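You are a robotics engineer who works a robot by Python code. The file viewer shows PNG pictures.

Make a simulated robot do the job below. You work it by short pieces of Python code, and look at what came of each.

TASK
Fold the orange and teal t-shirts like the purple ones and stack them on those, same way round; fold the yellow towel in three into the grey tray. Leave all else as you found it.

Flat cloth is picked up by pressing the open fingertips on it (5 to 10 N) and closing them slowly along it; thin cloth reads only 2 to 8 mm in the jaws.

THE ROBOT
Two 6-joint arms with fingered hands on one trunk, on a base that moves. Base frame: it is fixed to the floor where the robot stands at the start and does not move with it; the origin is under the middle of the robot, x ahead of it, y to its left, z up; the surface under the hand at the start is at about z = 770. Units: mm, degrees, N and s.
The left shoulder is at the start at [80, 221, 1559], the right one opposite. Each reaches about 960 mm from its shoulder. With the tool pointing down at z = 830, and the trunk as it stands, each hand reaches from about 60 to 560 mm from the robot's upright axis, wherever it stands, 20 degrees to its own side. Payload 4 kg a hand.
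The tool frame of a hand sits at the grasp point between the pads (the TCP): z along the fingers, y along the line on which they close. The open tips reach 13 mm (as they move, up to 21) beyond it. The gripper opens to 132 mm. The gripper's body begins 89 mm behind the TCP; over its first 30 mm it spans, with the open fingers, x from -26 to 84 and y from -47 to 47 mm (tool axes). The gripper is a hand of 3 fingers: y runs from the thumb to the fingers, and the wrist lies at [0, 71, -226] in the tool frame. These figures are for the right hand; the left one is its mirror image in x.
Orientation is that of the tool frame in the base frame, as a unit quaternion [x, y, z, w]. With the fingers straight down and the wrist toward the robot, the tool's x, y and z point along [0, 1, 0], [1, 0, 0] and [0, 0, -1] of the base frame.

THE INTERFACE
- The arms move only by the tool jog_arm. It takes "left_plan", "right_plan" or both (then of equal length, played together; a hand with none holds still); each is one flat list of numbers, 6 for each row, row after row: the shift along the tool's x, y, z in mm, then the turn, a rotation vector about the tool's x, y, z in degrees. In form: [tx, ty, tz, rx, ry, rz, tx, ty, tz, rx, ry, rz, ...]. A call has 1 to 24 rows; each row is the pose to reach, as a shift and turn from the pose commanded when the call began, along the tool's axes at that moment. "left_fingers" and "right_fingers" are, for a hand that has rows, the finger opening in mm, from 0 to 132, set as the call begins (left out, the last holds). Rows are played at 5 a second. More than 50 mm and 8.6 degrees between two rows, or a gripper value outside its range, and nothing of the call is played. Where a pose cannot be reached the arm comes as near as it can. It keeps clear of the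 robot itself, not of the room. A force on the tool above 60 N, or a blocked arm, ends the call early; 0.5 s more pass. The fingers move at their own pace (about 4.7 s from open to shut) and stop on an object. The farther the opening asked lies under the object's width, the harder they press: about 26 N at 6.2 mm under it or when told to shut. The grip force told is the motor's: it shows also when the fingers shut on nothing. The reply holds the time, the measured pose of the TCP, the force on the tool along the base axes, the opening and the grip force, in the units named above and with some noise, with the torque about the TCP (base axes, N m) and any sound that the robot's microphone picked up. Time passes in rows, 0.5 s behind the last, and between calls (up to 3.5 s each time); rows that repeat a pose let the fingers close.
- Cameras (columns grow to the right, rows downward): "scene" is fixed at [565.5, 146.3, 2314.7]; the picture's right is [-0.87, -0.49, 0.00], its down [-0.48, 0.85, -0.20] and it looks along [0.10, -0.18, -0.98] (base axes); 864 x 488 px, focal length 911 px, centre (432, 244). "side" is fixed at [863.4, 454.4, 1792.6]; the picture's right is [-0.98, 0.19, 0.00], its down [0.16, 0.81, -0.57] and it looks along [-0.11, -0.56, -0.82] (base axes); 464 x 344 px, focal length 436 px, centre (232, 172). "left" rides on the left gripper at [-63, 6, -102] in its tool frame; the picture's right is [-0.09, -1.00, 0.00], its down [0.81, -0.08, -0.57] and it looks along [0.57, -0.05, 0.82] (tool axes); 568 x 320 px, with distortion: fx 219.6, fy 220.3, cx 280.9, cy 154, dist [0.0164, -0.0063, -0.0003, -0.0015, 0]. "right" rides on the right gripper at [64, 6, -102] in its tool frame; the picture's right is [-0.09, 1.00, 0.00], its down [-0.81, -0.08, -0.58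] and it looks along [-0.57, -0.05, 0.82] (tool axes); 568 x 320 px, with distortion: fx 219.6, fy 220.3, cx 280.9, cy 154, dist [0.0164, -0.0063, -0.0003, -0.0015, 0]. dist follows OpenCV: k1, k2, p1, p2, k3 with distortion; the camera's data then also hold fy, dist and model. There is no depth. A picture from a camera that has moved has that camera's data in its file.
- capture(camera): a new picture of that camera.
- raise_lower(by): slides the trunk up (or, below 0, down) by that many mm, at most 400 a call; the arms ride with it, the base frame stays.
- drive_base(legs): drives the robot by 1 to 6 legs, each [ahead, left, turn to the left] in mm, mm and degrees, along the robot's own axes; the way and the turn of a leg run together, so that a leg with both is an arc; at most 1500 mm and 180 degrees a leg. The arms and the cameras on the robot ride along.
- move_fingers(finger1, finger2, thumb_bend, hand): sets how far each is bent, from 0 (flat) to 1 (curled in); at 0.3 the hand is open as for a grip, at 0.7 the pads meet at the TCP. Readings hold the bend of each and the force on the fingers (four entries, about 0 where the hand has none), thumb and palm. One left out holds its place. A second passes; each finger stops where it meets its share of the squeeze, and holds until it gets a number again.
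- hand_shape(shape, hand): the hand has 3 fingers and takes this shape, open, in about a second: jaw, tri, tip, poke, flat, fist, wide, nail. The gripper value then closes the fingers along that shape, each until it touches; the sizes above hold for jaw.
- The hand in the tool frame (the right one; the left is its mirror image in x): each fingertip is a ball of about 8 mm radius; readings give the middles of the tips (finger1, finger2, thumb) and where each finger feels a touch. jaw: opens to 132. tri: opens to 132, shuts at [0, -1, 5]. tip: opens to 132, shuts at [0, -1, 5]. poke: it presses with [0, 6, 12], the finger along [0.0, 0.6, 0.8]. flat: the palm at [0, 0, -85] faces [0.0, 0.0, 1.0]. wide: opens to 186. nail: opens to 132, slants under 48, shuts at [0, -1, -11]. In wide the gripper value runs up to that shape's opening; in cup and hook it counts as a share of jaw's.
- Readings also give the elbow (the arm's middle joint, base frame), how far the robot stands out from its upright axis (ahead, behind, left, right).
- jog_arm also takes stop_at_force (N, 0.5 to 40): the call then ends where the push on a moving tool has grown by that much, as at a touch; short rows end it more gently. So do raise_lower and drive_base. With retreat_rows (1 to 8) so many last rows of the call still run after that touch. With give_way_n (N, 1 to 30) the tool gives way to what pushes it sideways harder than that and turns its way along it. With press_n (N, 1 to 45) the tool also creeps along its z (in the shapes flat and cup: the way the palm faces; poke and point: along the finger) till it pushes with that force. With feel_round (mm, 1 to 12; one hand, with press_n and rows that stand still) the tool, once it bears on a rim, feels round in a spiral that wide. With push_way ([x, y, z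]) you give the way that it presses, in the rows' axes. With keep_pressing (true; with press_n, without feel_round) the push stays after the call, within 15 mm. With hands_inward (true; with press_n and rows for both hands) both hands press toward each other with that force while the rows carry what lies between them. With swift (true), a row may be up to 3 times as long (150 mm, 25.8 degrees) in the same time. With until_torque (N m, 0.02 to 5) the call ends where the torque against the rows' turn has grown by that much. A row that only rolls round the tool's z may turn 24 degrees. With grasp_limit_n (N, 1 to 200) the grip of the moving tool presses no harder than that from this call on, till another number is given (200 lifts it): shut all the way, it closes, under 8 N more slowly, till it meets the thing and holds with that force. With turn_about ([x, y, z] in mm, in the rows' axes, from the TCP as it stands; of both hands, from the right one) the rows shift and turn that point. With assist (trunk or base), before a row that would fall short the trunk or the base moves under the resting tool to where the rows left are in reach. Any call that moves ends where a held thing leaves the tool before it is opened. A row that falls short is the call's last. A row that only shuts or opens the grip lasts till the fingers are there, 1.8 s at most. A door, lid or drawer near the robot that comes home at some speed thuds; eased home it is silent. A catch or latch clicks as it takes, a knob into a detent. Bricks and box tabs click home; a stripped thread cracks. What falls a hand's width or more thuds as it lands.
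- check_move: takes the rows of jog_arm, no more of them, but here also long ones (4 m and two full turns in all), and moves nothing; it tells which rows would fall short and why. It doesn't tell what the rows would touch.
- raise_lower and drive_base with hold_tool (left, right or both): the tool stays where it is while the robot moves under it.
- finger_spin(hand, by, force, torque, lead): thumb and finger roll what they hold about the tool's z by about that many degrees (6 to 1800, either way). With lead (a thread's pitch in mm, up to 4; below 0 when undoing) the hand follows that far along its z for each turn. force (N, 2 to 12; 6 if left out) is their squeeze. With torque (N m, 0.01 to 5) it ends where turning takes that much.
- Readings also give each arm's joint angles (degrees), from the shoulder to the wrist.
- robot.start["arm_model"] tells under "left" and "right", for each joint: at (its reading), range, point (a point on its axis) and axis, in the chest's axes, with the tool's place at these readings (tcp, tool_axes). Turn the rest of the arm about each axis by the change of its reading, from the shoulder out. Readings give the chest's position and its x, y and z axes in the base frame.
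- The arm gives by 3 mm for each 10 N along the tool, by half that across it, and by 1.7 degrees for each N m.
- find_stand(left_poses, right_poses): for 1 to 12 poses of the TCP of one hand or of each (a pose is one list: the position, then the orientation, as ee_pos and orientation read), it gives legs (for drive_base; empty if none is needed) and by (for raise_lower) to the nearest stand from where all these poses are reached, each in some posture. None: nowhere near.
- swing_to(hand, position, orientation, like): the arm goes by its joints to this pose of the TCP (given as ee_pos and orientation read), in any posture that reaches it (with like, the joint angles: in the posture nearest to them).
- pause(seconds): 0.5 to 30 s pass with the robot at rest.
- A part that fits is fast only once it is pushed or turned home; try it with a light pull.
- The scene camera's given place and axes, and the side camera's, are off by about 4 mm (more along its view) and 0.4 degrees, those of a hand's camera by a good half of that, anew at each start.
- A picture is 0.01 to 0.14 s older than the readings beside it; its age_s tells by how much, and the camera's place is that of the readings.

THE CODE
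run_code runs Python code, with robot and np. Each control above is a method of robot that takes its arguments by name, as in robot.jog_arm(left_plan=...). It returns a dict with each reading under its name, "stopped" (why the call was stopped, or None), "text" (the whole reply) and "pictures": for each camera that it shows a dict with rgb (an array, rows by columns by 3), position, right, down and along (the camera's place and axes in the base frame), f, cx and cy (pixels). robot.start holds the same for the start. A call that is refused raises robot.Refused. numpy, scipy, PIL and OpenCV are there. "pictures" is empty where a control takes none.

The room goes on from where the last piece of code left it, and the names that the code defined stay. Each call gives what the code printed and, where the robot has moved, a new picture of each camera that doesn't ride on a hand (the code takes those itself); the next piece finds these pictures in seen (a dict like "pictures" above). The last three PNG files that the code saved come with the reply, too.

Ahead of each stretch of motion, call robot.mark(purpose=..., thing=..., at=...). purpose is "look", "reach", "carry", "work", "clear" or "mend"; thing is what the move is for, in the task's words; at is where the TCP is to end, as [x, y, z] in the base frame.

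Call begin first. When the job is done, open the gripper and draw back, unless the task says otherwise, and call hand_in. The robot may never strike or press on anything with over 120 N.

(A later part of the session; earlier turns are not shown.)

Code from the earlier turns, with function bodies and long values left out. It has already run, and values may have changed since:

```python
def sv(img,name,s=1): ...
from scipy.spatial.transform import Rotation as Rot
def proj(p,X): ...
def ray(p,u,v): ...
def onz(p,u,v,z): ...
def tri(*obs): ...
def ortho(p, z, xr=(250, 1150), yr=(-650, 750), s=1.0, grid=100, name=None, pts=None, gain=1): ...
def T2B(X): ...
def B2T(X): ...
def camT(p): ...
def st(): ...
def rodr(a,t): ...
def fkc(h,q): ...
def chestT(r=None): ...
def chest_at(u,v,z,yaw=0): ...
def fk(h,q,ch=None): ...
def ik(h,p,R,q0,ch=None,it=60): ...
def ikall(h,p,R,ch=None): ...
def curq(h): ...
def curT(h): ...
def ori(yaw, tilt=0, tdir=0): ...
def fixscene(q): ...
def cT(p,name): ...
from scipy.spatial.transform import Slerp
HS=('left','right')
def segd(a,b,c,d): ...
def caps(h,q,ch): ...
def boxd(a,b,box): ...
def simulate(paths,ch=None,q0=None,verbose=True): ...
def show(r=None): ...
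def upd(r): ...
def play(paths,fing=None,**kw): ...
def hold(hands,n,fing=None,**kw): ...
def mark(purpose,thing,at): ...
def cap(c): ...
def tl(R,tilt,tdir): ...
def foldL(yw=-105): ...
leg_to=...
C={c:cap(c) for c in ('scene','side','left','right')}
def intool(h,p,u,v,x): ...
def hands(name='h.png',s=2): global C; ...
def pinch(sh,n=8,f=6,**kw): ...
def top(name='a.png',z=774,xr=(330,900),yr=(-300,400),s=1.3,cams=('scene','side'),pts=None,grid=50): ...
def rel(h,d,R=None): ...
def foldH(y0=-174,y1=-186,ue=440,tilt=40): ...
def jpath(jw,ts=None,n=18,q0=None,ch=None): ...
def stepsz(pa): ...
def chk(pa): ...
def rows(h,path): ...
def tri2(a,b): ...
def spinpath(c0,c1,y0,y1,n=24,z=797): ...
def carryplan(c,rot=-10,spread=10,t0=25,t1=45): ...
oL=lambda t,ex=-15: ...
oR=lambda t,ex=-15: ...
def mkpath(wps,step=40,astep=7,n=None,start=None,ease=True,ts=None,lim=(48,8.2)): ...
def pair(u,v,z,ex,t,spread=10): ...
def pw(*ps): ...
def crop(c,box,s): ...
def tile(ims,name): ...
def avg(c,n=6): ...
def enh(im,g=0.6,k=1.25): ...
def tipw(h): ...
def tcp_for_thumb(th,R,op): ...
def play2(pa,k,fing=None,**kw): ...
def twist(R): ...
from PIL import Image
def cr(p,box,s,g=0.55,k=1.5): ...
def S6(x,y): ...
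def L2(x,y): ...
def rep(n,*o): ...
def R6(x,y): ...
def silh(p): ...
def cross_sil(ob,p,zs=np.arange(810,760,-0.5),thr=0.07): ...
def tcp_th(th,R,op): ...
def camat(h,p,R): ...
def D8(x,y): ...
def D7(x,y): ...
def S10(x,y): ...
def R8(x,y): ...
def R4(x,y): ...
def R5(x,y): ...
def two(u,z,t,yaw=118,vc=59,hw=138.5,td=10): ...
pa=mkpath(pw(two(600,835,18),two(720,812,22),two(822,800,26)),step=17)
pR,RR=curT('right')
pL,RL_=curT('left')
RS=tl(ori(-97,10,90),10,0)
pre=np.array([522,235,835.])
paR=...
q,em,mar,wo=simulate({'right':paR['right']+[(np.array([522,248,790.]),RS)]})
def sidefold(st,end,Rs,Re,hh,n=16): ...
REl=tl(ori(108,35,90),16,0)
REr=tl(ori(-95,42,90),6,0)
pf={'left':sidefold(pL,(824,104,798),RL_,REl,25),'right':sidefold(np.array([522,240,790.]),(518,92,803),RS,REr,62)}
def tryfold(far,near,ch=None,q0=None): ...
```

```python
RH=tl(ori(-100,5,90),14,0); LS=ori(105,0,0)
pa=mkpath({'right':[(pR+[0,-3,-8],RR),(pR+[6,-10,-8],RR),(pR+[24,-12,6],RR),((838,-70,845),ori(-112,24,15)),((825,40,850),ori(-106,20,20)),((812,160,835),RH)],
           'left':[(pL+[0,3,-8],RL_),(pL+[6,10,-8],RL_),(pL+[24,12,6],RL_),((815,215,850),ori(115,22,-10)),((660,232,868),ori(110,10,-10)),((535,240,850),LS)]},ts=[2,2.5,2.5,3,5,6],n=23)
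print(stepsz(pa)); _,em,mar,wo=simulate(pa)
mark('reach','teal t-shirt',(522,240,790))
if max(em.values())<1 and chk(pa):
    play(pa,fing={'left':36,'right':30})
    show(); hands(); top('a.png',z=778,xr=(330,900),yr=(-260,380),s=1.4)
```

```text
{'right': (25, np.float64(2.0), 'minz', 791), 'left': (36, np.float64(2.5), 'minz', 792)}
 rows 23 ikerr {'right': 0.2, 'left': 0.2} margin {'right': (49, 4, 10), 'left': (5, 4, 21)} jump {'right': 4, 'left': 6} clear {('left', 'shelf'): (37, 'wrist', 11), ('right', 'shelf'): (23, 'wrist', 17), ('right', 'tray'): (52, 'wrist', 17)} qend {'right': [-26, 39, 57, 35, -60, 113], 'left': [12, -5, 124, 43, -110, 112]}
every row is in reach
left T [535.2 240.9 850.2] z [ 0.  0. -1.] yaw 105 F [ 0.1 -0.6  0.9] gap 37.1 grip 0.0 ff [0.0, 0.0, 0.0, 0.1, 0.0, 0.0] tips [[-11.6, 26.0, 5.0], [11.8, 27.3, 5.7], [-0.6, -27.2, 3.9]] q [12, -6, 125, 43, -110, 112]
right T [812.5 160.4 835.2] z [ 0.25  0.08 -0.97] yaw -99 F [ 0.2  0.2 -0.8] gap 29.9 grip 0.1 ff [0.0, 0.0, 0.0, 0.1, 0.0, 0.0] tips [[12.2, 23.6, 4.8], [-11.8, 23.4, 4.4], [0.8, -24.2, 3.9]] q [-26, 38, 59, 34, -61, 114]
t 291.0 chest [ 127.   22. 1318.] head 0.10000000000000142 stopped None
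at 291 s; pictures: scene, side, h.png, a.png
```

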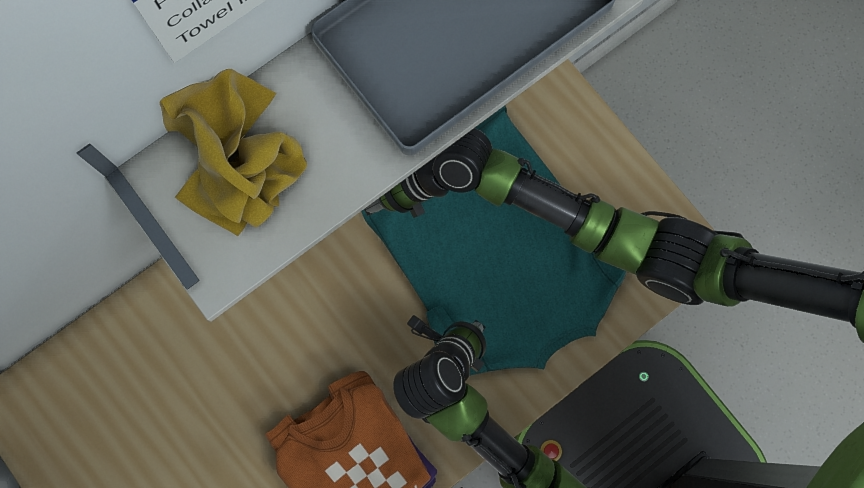

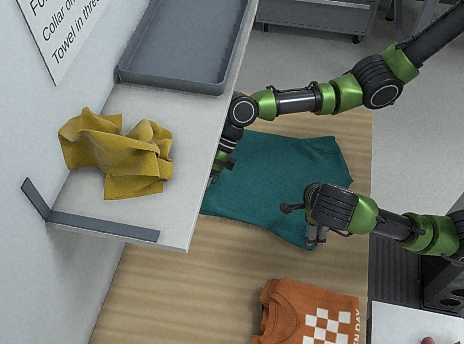

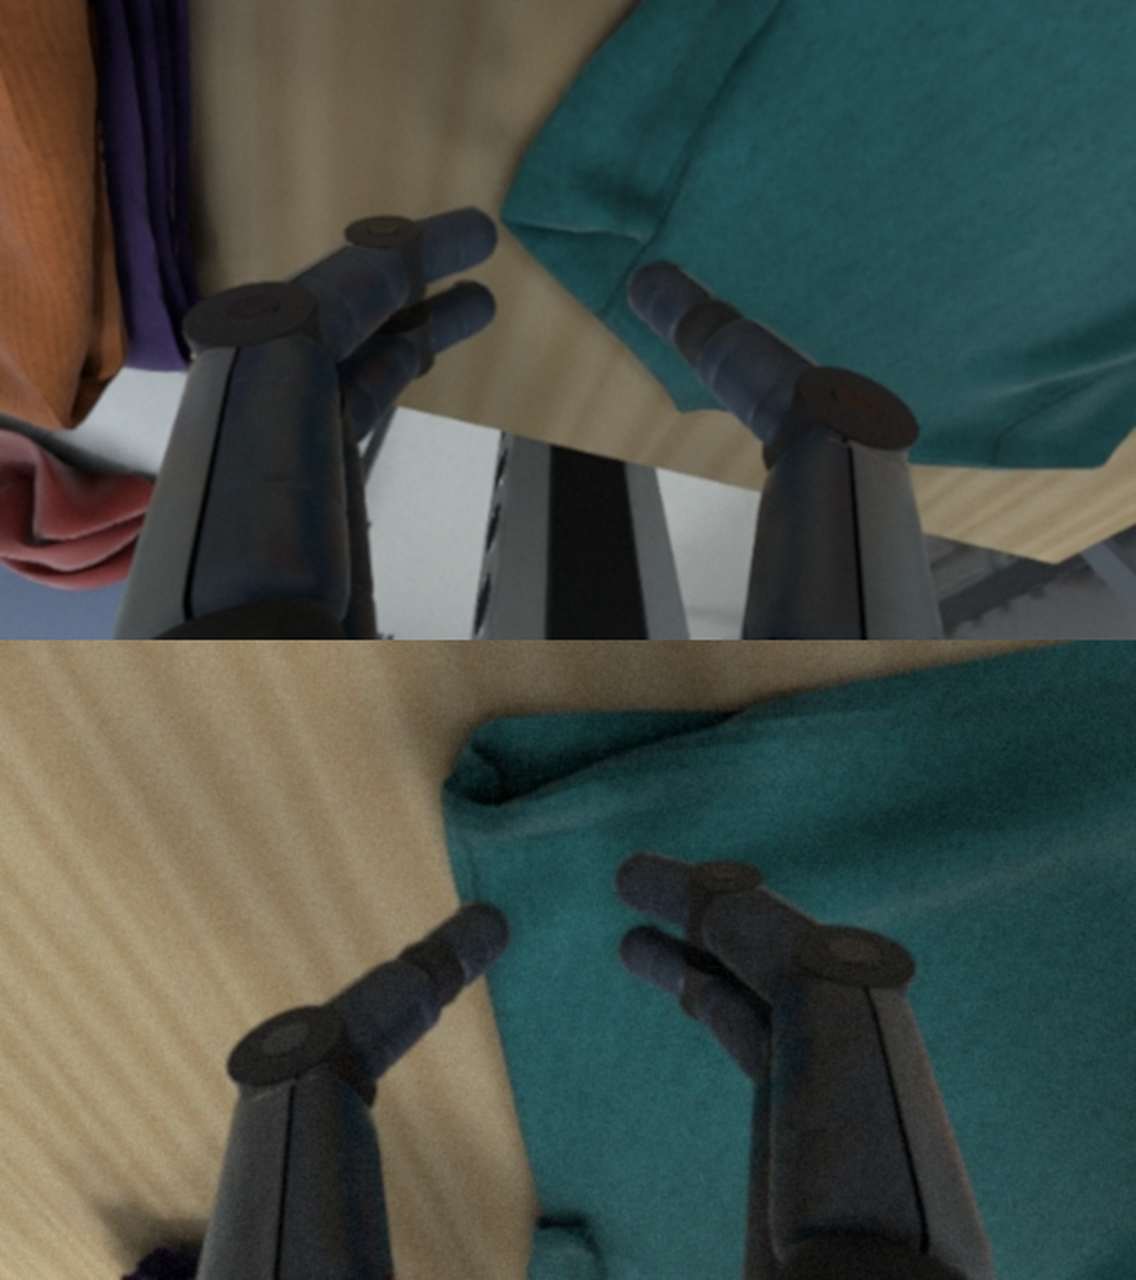

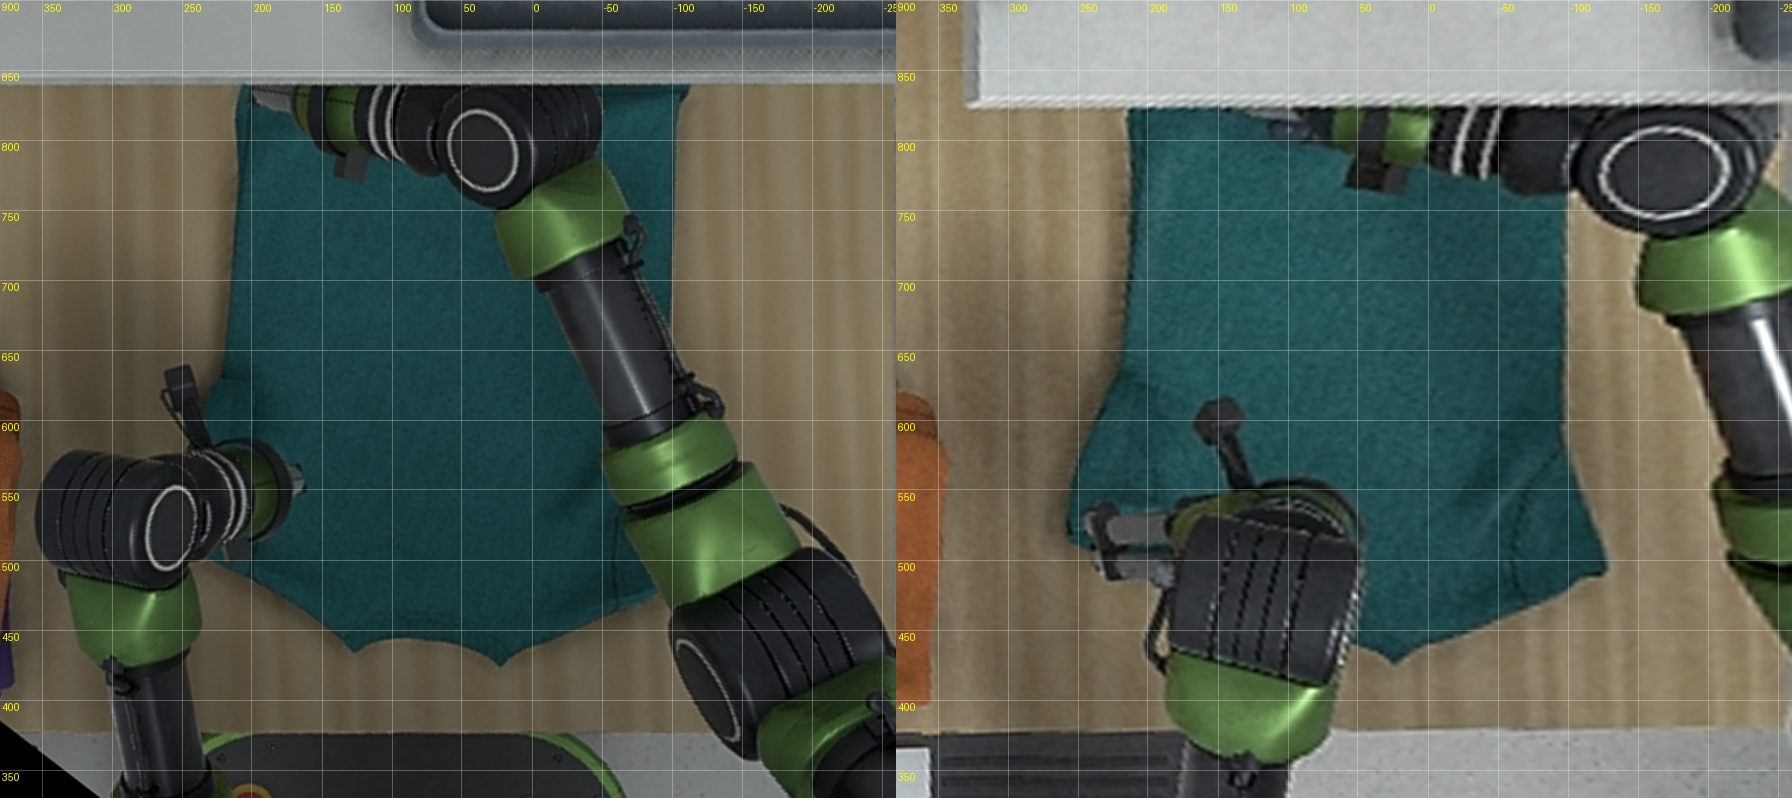

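```python
r=avg('right',6); l=avg('left',4); C['right']=r; C['left']=l
a=enh(ortho(r,779,xr=(620,900),yr=(20,280),s=3,grid=20),0.6,1.5); b=enh(ortho(l,780,xr=(420,700),yr=(60,320),s=3,grid=20),0.6,1.5)
tile([a,b],'a.png')
sd=avg('side',4); sc=avg('scene',4)
X,e=tri((l,501/2,217/2),(sd,*proj(sd,np.array([513,257,778.])))); print(X,e)
```

```text
[515.  259.9 780.7] [2.2, 2.2]
at 291 s; pictures: a.png
```

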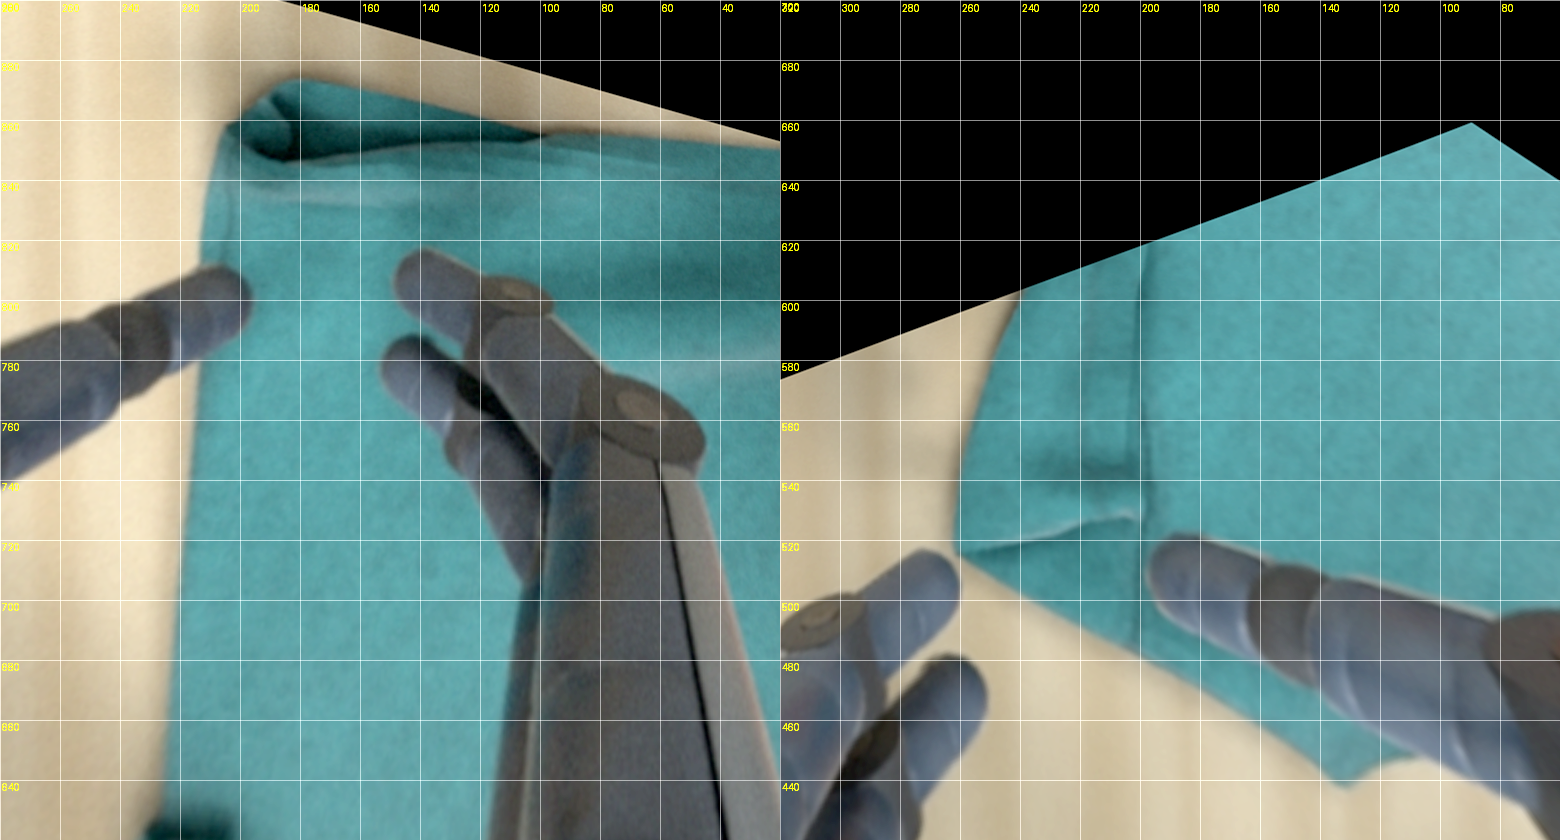

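```python
RH=tl(ori(-94,2,90),9,0); LS=ori(96,0,0)
gR=np.array([829,184,792.]); gL=np.array([535,234,795.])
pa=mkpath({'right':[(gR+[-3,-3,18],RH),(gR,RH)],'left':[(gL+[0,1,22],LS),(gL,LS)]},step=14)
_,em,mar,wo=simulate(pa)
if max(em.values())<1 and chk(pa):
    play(pa,fing={'left':27,'right':24})
    hold(HS,4,press_n=6); show(); print(tipw('left'),tipw('right'))
    pinch({'left':-13,'right':12}); show(); hands(); print(tipw('left'),tipw('right'))
```

```text
rows 6 ikerr {'right': 12.0, 'left': 0.2} margin {'right': (11, 2, 3), 'left': (4, 4, 2)} jump {'right': 20, 'left': 4} clear {('right', 'shelf'): (30, 'wrist', 0), ('right', 'tray'): (57, 'wrist', 0)} qend {'right': [-27, 57, 17, 41, -50, 98], 'left': [10, -6, 116, 42, -108, 100]}
at 291 s; pictures: none, as the robot has not moved
```

```python
RH=tl(ori(-96,2,90),13,0); LS=ori(98,2,0)
gR=np.array([827,184,792.]); gL=np.array([535,234,795.])
pa=mkpath({'right':[(gR+[-3,-3,18],RH),(gR,RH)],'left':[(gL+[0,1,22],LS),(gL,LS)]},step=14)
_,em,mar,wo=simulate(pa)
if max(em.values())<1 and chk(pa):
    play(pa,fing={'left':27,'right':24})
    hold(HS,4,press_n=6); show(); print(tipw('left'),tipw('right'))
    pinch({'left':-13,'right':12}); show(); hands(); print(tipw('left'),tipw('right'))
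```

```text
rows 6 ikerr {'right': 0.3, 'left': 0.3} margin {'right': (25, 2, 5), 'left': (5, 4, 0)} jump {'right': 7, 'left': 4} clear {('right', 'shelf'): (31, 'wrist', 0), ('right', 'tray'): (59, 'wrist', 0)} qend {'right': [-28, 51, 27, 39, -49, 101], 'left': [11, -8, 117, 42, -105, 100]}
every row is in reach
left T [534.1 233.2 789.3] z [ 0.03 -0.   -1.  ] yaw 98 F [ 0.2 -0.4  1.1] gap 27.5 grip 0.1 ff [0.1, 0.1, 0.0, 0.0, 0.0, 0.0] tips [[-12.9, 22.4, 4.8], [11.6, 21.0, 4.9], [0.0, -22.6, 4.8]] q [11, -8, 117, 42, -105, 99]
right T [829.2 184.  788.5] z [ 0.22  0.04 -0.98] yaw -95 F [-1.7 -0.6  6.8] gap 24.0 grip 0.0 ff [0.0, 0.1, 0.0, 0.0, 0.0, 0.0] tips [[12.4, 19.4, 5.0], [-12.7, 19.2, 5.4], [-0.1, -21.2, 5.1]] q [-28, 52, 26, 39, -49, 100]
t 294.7 chest [ 126.   22. 1318.] head 0.10000000000000142 stopped None
[[543.9 257.2 784.7]
 [519.8 252.4 784. ]
 [537.4 210.9 784.6]] [[840.6 163.6 785.2]
 [816.3 166.4 779.4]
 [832.2 205.3 784.7]]
left T [536.8 220.9 787.9] z [ 0.03 -0.   -1.  ] yaw 98 F [-0.5  0.2  6.1] gap 0.0 grip 25.9 ff [0.1, 0.0, 0.0, 0.0, 0.0, 0.0] tips [[-11.9, 6.0, 5.9], [12.1, 5.1, 5.9], [0.1, -8.4, 4.1]] q [8, -8, 117, 42, -103, 101]
right T [829.  173.  787.2] z [ 0.22  0.04 -0.97] yaw -95 F [-0.4  1.2  4.2] gap 0.0 grip 26.1 ff [0.0, 0.0, 0.0, 0.1, 0.0, 0.0] tips [[11.8, 5.9, 6.1], [-11.9, 4.1, 3.6], [0.2, -5.3, 4.7]] q [-27, 49, 32, 39, -51, 101]
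t 296.6 chest [ 126.   22. 1318.] head 0.10000000000000142 stopped None
[[547.9 228.5 782.3]
 [524.2 224.2 781.6]
 [538.  212.5 783.9]] [[841.3 166.1 783.4]
 [817.9 170.3 780.9]
 [830.7 178.4 783. ]]
at 297 s; pictures: scene, side, h.png
```

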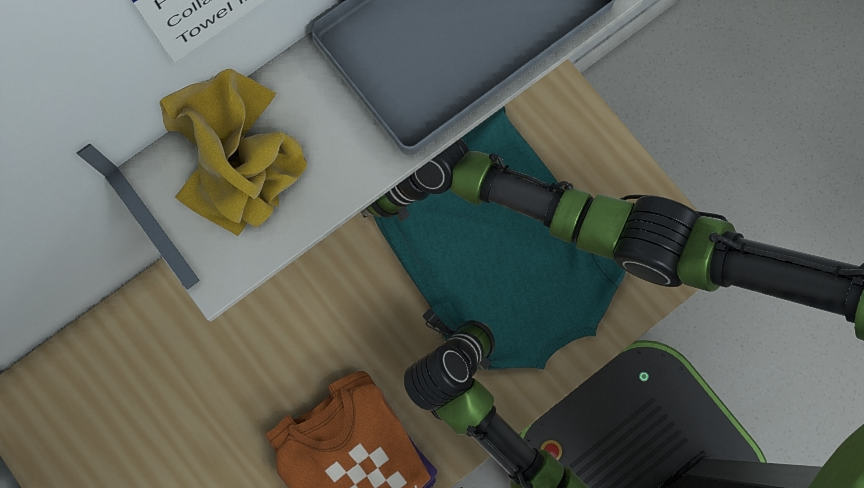

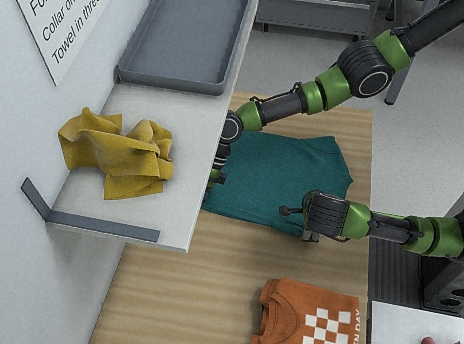

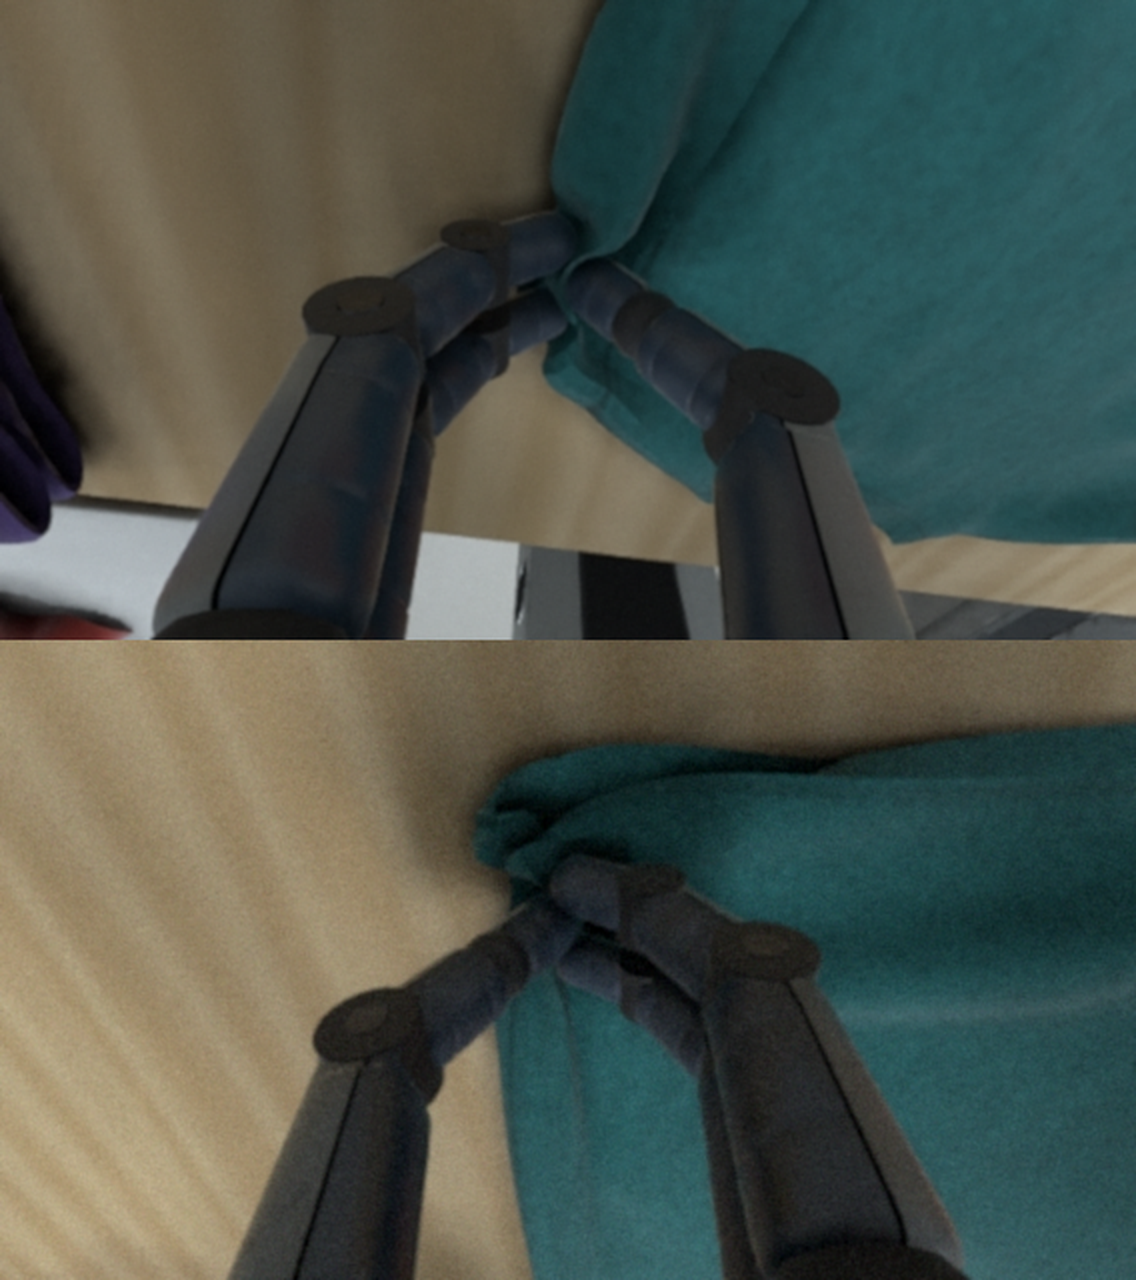

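```python
pR,RR=curT('right'); pL,RL_=curT('left')
REr=tl(ori(-98,40,90),12,0); REl=ori(104,40,90)
pf={'right':sidefold(pR,(826,120,796),RR,REr,24,14),'left':sidefold(pL,(531,109,801),RL_,REl,46,14)}
print(stepsz(pf)); _,em,mar,wo=simulate(pf)
mark('work','teal t-shirt',(531,109,801))
if max(em.values())<2 and chk(pf):
    play(pf); show(); hands(); top('a.png',z=780,xr=(380,880),yr=(-200,320),s=1.7)
```

```text
{'right': (7, np.float64(3.0), 'minz', 790), 'left': (13, np.float64(3.2), 'minz', 793)}
 rows 14 ikerr {'right': 0.4, 'left': 0.2} margin {'right': (10, 2, 13), 'left': (10, 4, 5)} jump {'right': 11, 'left': 4} clear {'arms': (36, 'wrist', 'fore', 12)} qend {'right': [-11, 51, 12, 91, -69, 57], 'left': [-36, 2, 107, -6, -102, 135]}
every row is in reach
left T [530.6 108.1 799.3] z [ 0.01  0.64 -0.77] yaw 108 F [ 1.1 -1.   0.7] gap 0.0 grip 25.7 ff [0.0, 0.0, 0.0, 0.0, 0.0, 0.1] tips [[-12.2, 3.6, 6.0], [12.1, 5.1, 5.9], [-0.4, -8.3, 3.8]] q [-37, 1, 108, -6, -101, 136]
right T [824.9 118.1 793.1] z [ 0.16  0.64 -0.75] yaw -90 F [ 0.3  0.  -0.4] gap 0.0 grip 26.5 ff [0.0, 0.1, 0.0, 0.0, 0.0, 0.0] tips [[11.1, 1.5, 2.4], [-11.9, 2.7, 2.8], [-0.1, 2.4, 0.2]] q [-11, 44, 26, 88, -69, 64]
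t 300.8 chest [ 127.   21. 1318.] head 0.10000000000000142 stopped None
at 301 s; pictures: scene, side, h.png, a.png
```

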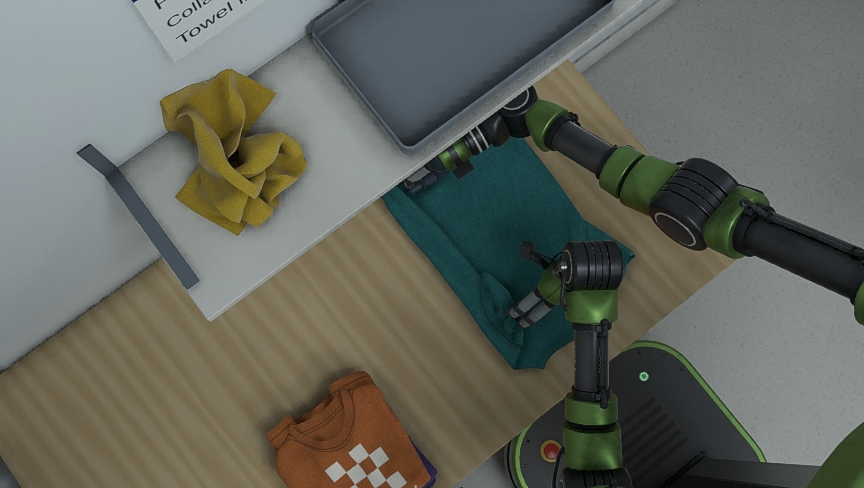

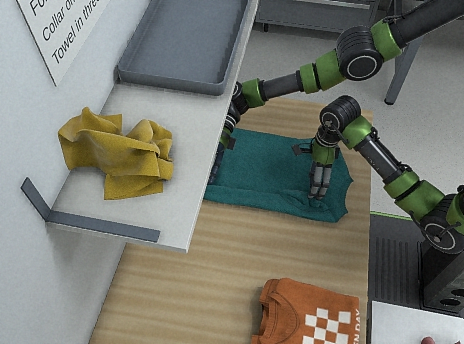

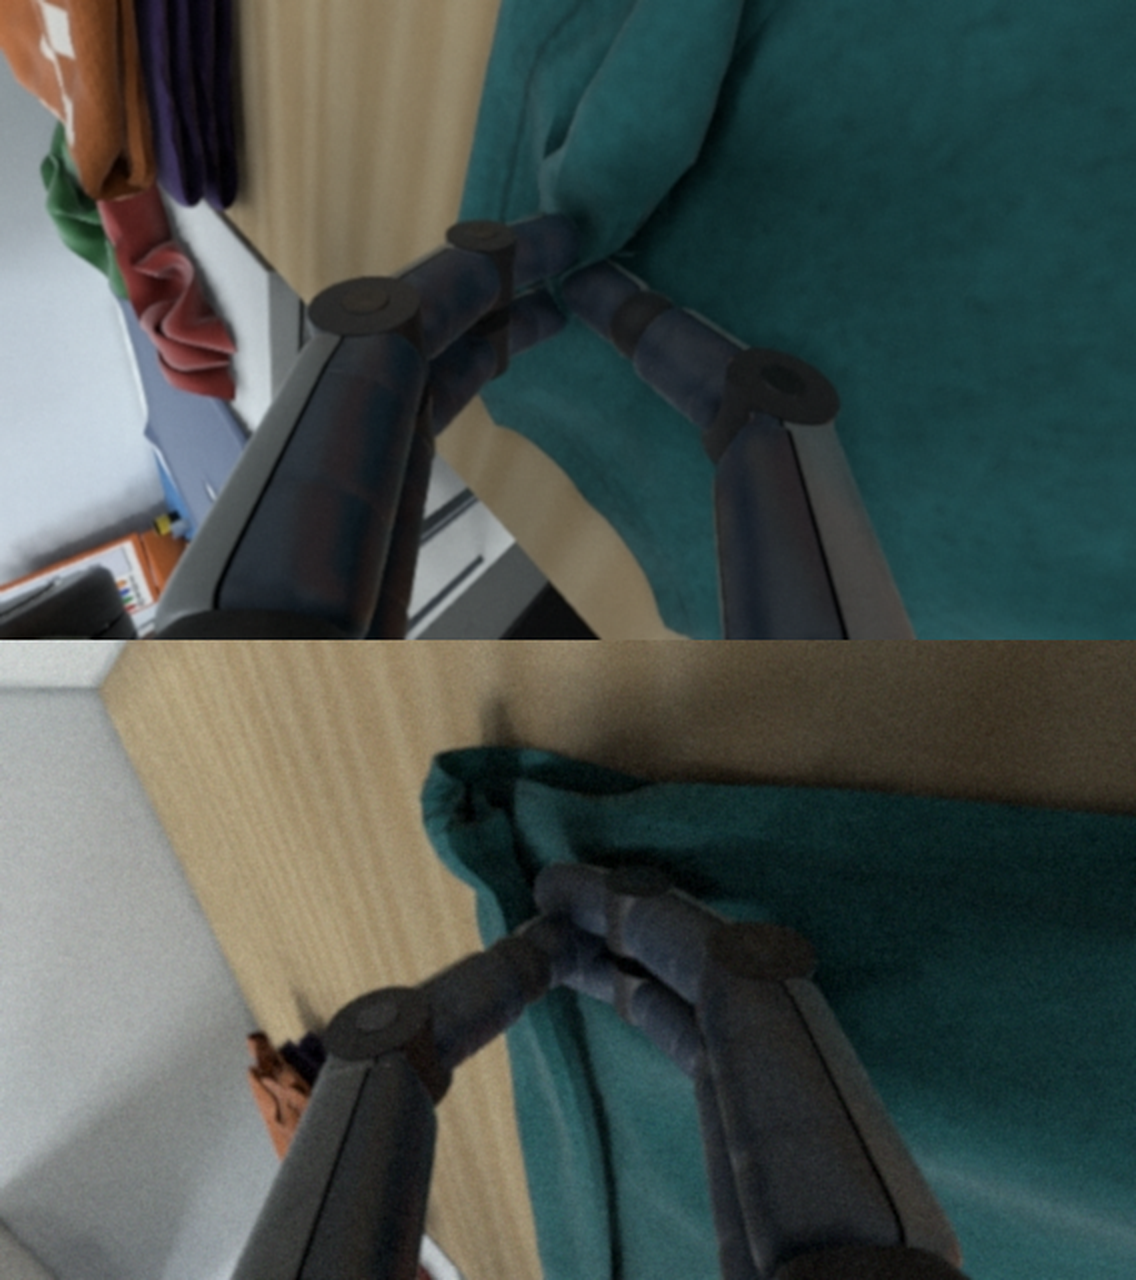

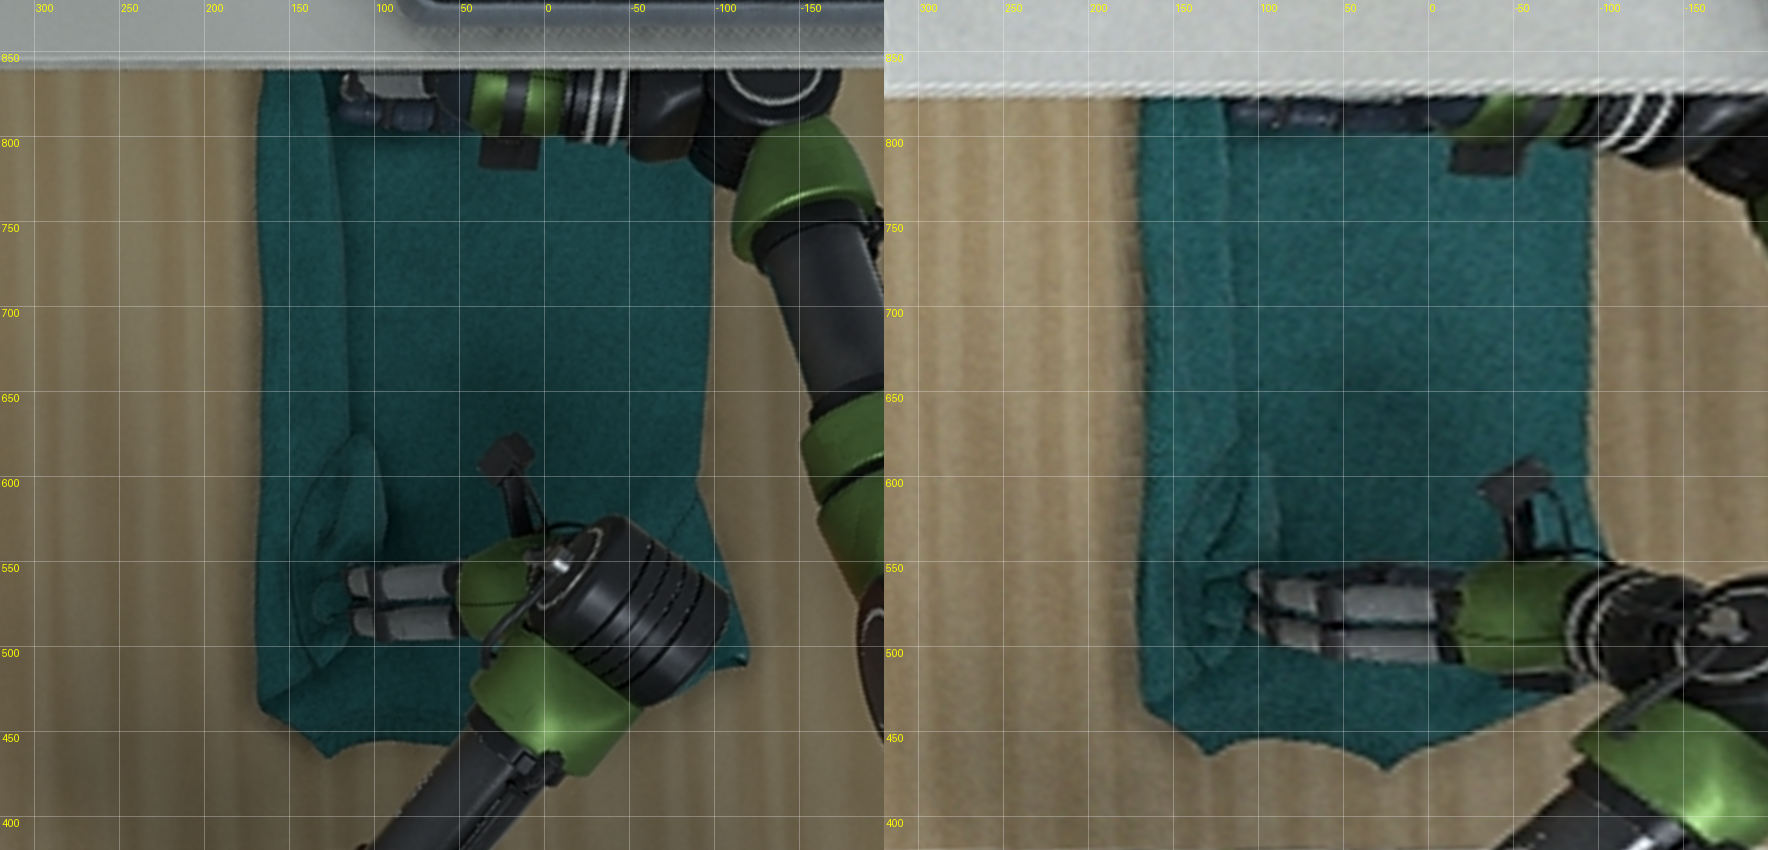

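```python
r=avg('right',12); sc=avg('scene',6); sd=avg('side',6); C['right']=r; C['scene']=sc; C['side']=sd
enh(Image.fromarray(r['rgb']).crop((180,30,380,320)).resize((200*4,290*4),Image.BICUBIC),0.55,2.0).save('a.png')
def edge3(pts,p,ref):
    # intersect hand-camera rays with the surface through the scene camera and the curve ref (given on z=780)
    out=[]
    for (x,y) in pts:
        best=None
        for z in np.arange(770,830,0.5):
            X=onz(p,x,y,z); Y=onz(sc,*proj(sc,X),780); d=abs(Y[1]-np.interp(Y[0],ref[0],ref[1]))
            if best is None or d<best[0]: best=(d,X)
        out.append(best[1].round(1))
    return out
ref=([620,700,750,800,840,870],[114,117,121,126,131,135])
for X in edge3([(575/2,(1010-640)/2),(592/2,(1080-640)/2),(607/2,(1180-640)/2),(612/2,(1270-640)/2)],r,ref): print(X)
print(tipw('right'))
```

```text
[789.3 125.3 784. ]
[759.2 122.3 782. ]
[710.2 118.  783. ]
[656.2 116.2 786.5]
[[836.3 117.3 791.7]
 [813.6 119.2 787.8]
 [824.9 116.4 791.4]]
at 306 s; pictures: a.png
```

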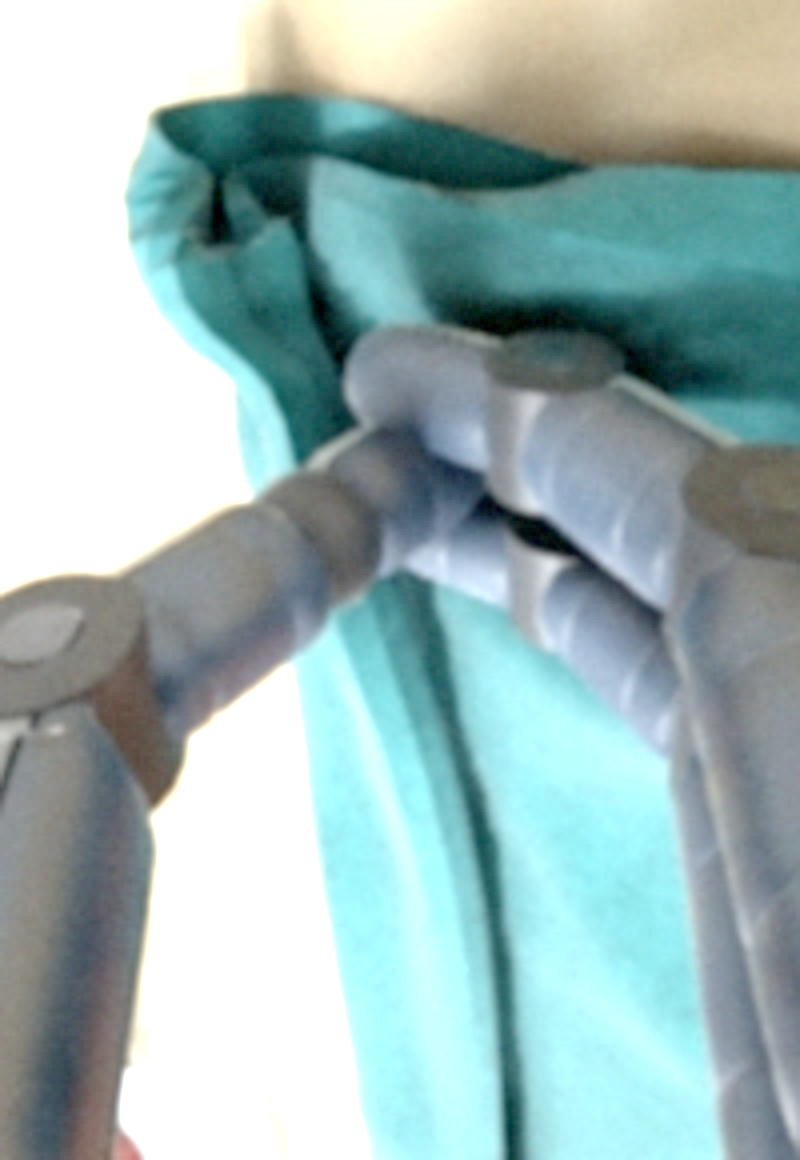

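```python
def tcp_f(F,R,op): return np.array(F,float)-R@np.array([0,op/2+7.5,5])
R2=tl(ori(-95,27,90),11,0); F=np.array([828,124,786.])
p,R=curT('right')
pa=mkpath({'right':[(tcp_f(F+[0,-6,8],R,14),R),(tcp_f(F+[0,-3,5],R2,28),R2),(tcp_f(F,R2,32),R2)]},ts=[2,3,2],n=7)
_,em,mar,wo=simulate(pa)
mark('mend','teal t-shirt',tcp_f(F,R2,0))
if em['right']<2 and chk(pa):
    play(pa,fing={'right':32}); print(tipw('right'),st()['right_finger forces'])
    pl=[(tcp_f(F+[0,4*min(1,(i+1)/6),-0.5],R2,max(0,32-5.6*(i+1))),R2) for i in range(9)]
    play({'right':pl},fing={'right':0})
    show(); hands(); print(tipw('right')); top('a.png',z=780,xr=(380,880),yr=(-200,320),s=1.7)
```

```text
rows 7 ikerr {'right': 0.1} margin {'right': (20, 2, 0)} jump {'right': 7} clear {'arms': (3, 'wrist', 'fore', 6)} qend {'right': [-17, 43, 35, 71, -63, 79]}
every row is in reach
[[839.6 123.1 787.1]
 [816.7 124.2 783.6]
 [828.  166.5 808.5]] [0.0, 0.0, 0.0, 0.0, 0.0, 0.0]
left T [530.7 108.4 799.2] z [ 0.01  0.64 -0.77] yaw 108 F [ 1.  -1.2  0.7] gap 0.0 grip 25.9 ff [0.0, 0.0, 0.1, 0.1, 0.1, 0.0] tips [[-12.2, 3.6, 6.0], [12.1, 5.1, 5.9], [-0.4, -8.3, 3.8]] q [-37, 1, 108, -6, -101, 136]
right T [826.6 132.5 793.4] z [ 0.17  0.45 -0.88] yaw -90 F [-0.2  0.3 -0.7] gap 0.0 grip 25.9 ff [0.1, 0.1, 0.0, 0.0, 0.0, 0.1] tips [[11.6, 5.0, 5.8], [-11.7, 4.9, 4.5], [-0.2, -5.1, 5.4]] q [-16, 42, 38, 71, -64, 79]
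t 310.2 chest [ 127.   21. 1318.] head 0.10000000000000142 stopped None
[[839.  129.8 787.7]
 [815.8 131.1 785.5]
 [827.3 139.5 791. ]]
at 310 s; pictures: scene, side, h.png, a.png
```

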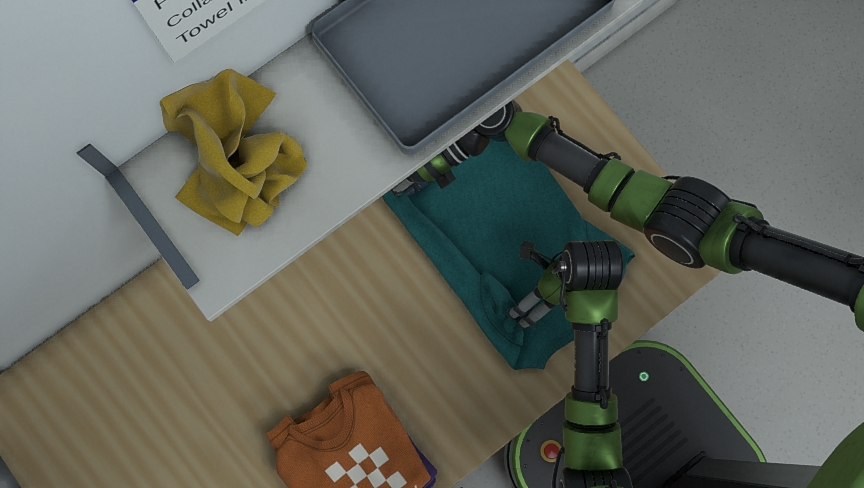

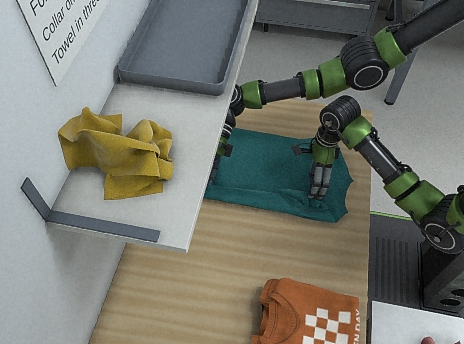

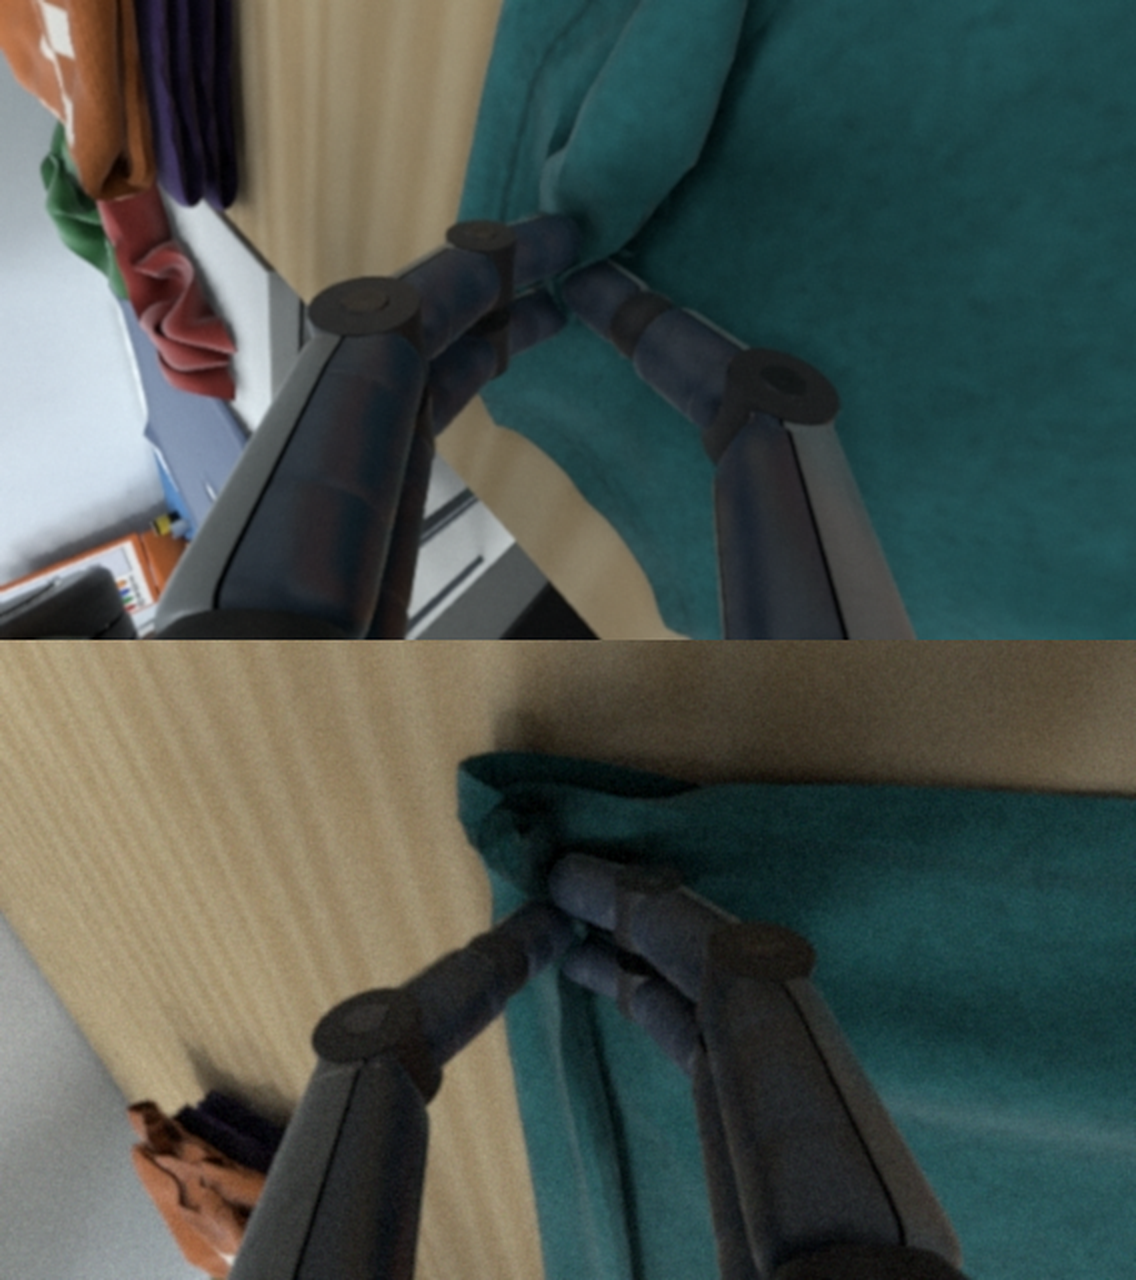

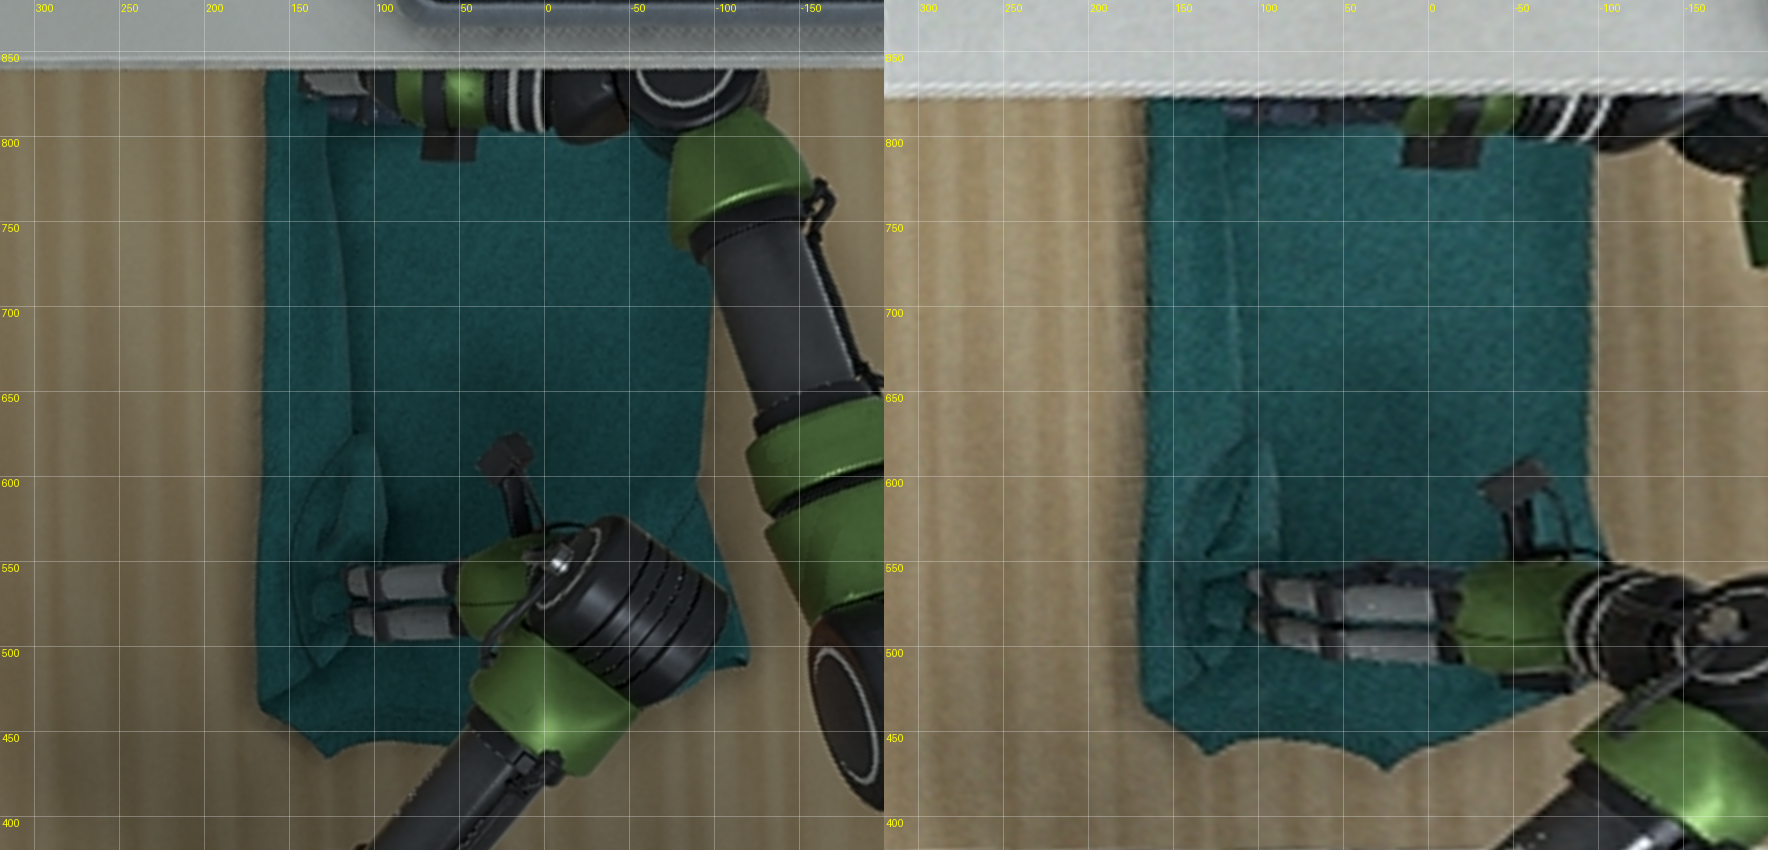

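```python
pR,RR=curT('right'); pL,RL_=curT('left')
pa=mkpath({'right':[(pR+[0,-16,7],RR),(pR+[-1,-36,2],RR)],'left':[(pL+[0,-2,2],RL_),(pL+[0,-8,0],RL_)]},n=7,step=10)
_,em,mar,wo=simulate(pa)
mark('work','teal t-shirt',pR+[-1,-36,2])
if max(em.values())<2 and chk(pa):
    play(pa); show(); hands(); top('a.png',z=780,xr=(380,880),yr=(-200,320),s=1.7)
```

```text
rows 7 ikerr {'right': 0.2, 'left': 0.0} margin {'right': (33, 2, 0), 'left': (13, 4, 2)} jump {'right': 2, 'left': 0} clear {'arms': (8, 'wrist', 'fore', 0)} qend {'right': [-12, 40, 41, 70, -68, 79], 'left': [-37, 2, 106, -6, -101, 136]}
every row is in reach
left T [530.8 100.5 798.9] z [ 0.01  0.64 -0.77] yaw 108 F [ 1.  -0.6  0.8] gap 0.0 grip 26.5 ff [0.1, 0.0, 0.1, 0.0, 0.0, 0.0] tips [[-12.2, 3.6, 6.0], [12.1, 5.1, 5.9], [-0.4, -8.3, 3.8]] q [-38, 2, 107, -6, -101, 136]
right T [825.3  96.8 795.1] z [ 0.17  0.45 -0.88] yaw -90 F [-0.2  0.4  0.1] gap 0.0 grip 25.5 ff [0.0, 0.1, 0.1, 0.0, 0.0, 0.0] tips [[11.6, 5.0, 5.8], [-12.3, 4.4, 4.4], [-0.2, -5.1, 5.4]] q [-13, 38, 44, 69, -68, 81]
t 312.8 chest [ 127.   21. 1318.] head 0.10000000000000142 stopped None
at 313 s; pictures: scene, side, h.png, a.png
```

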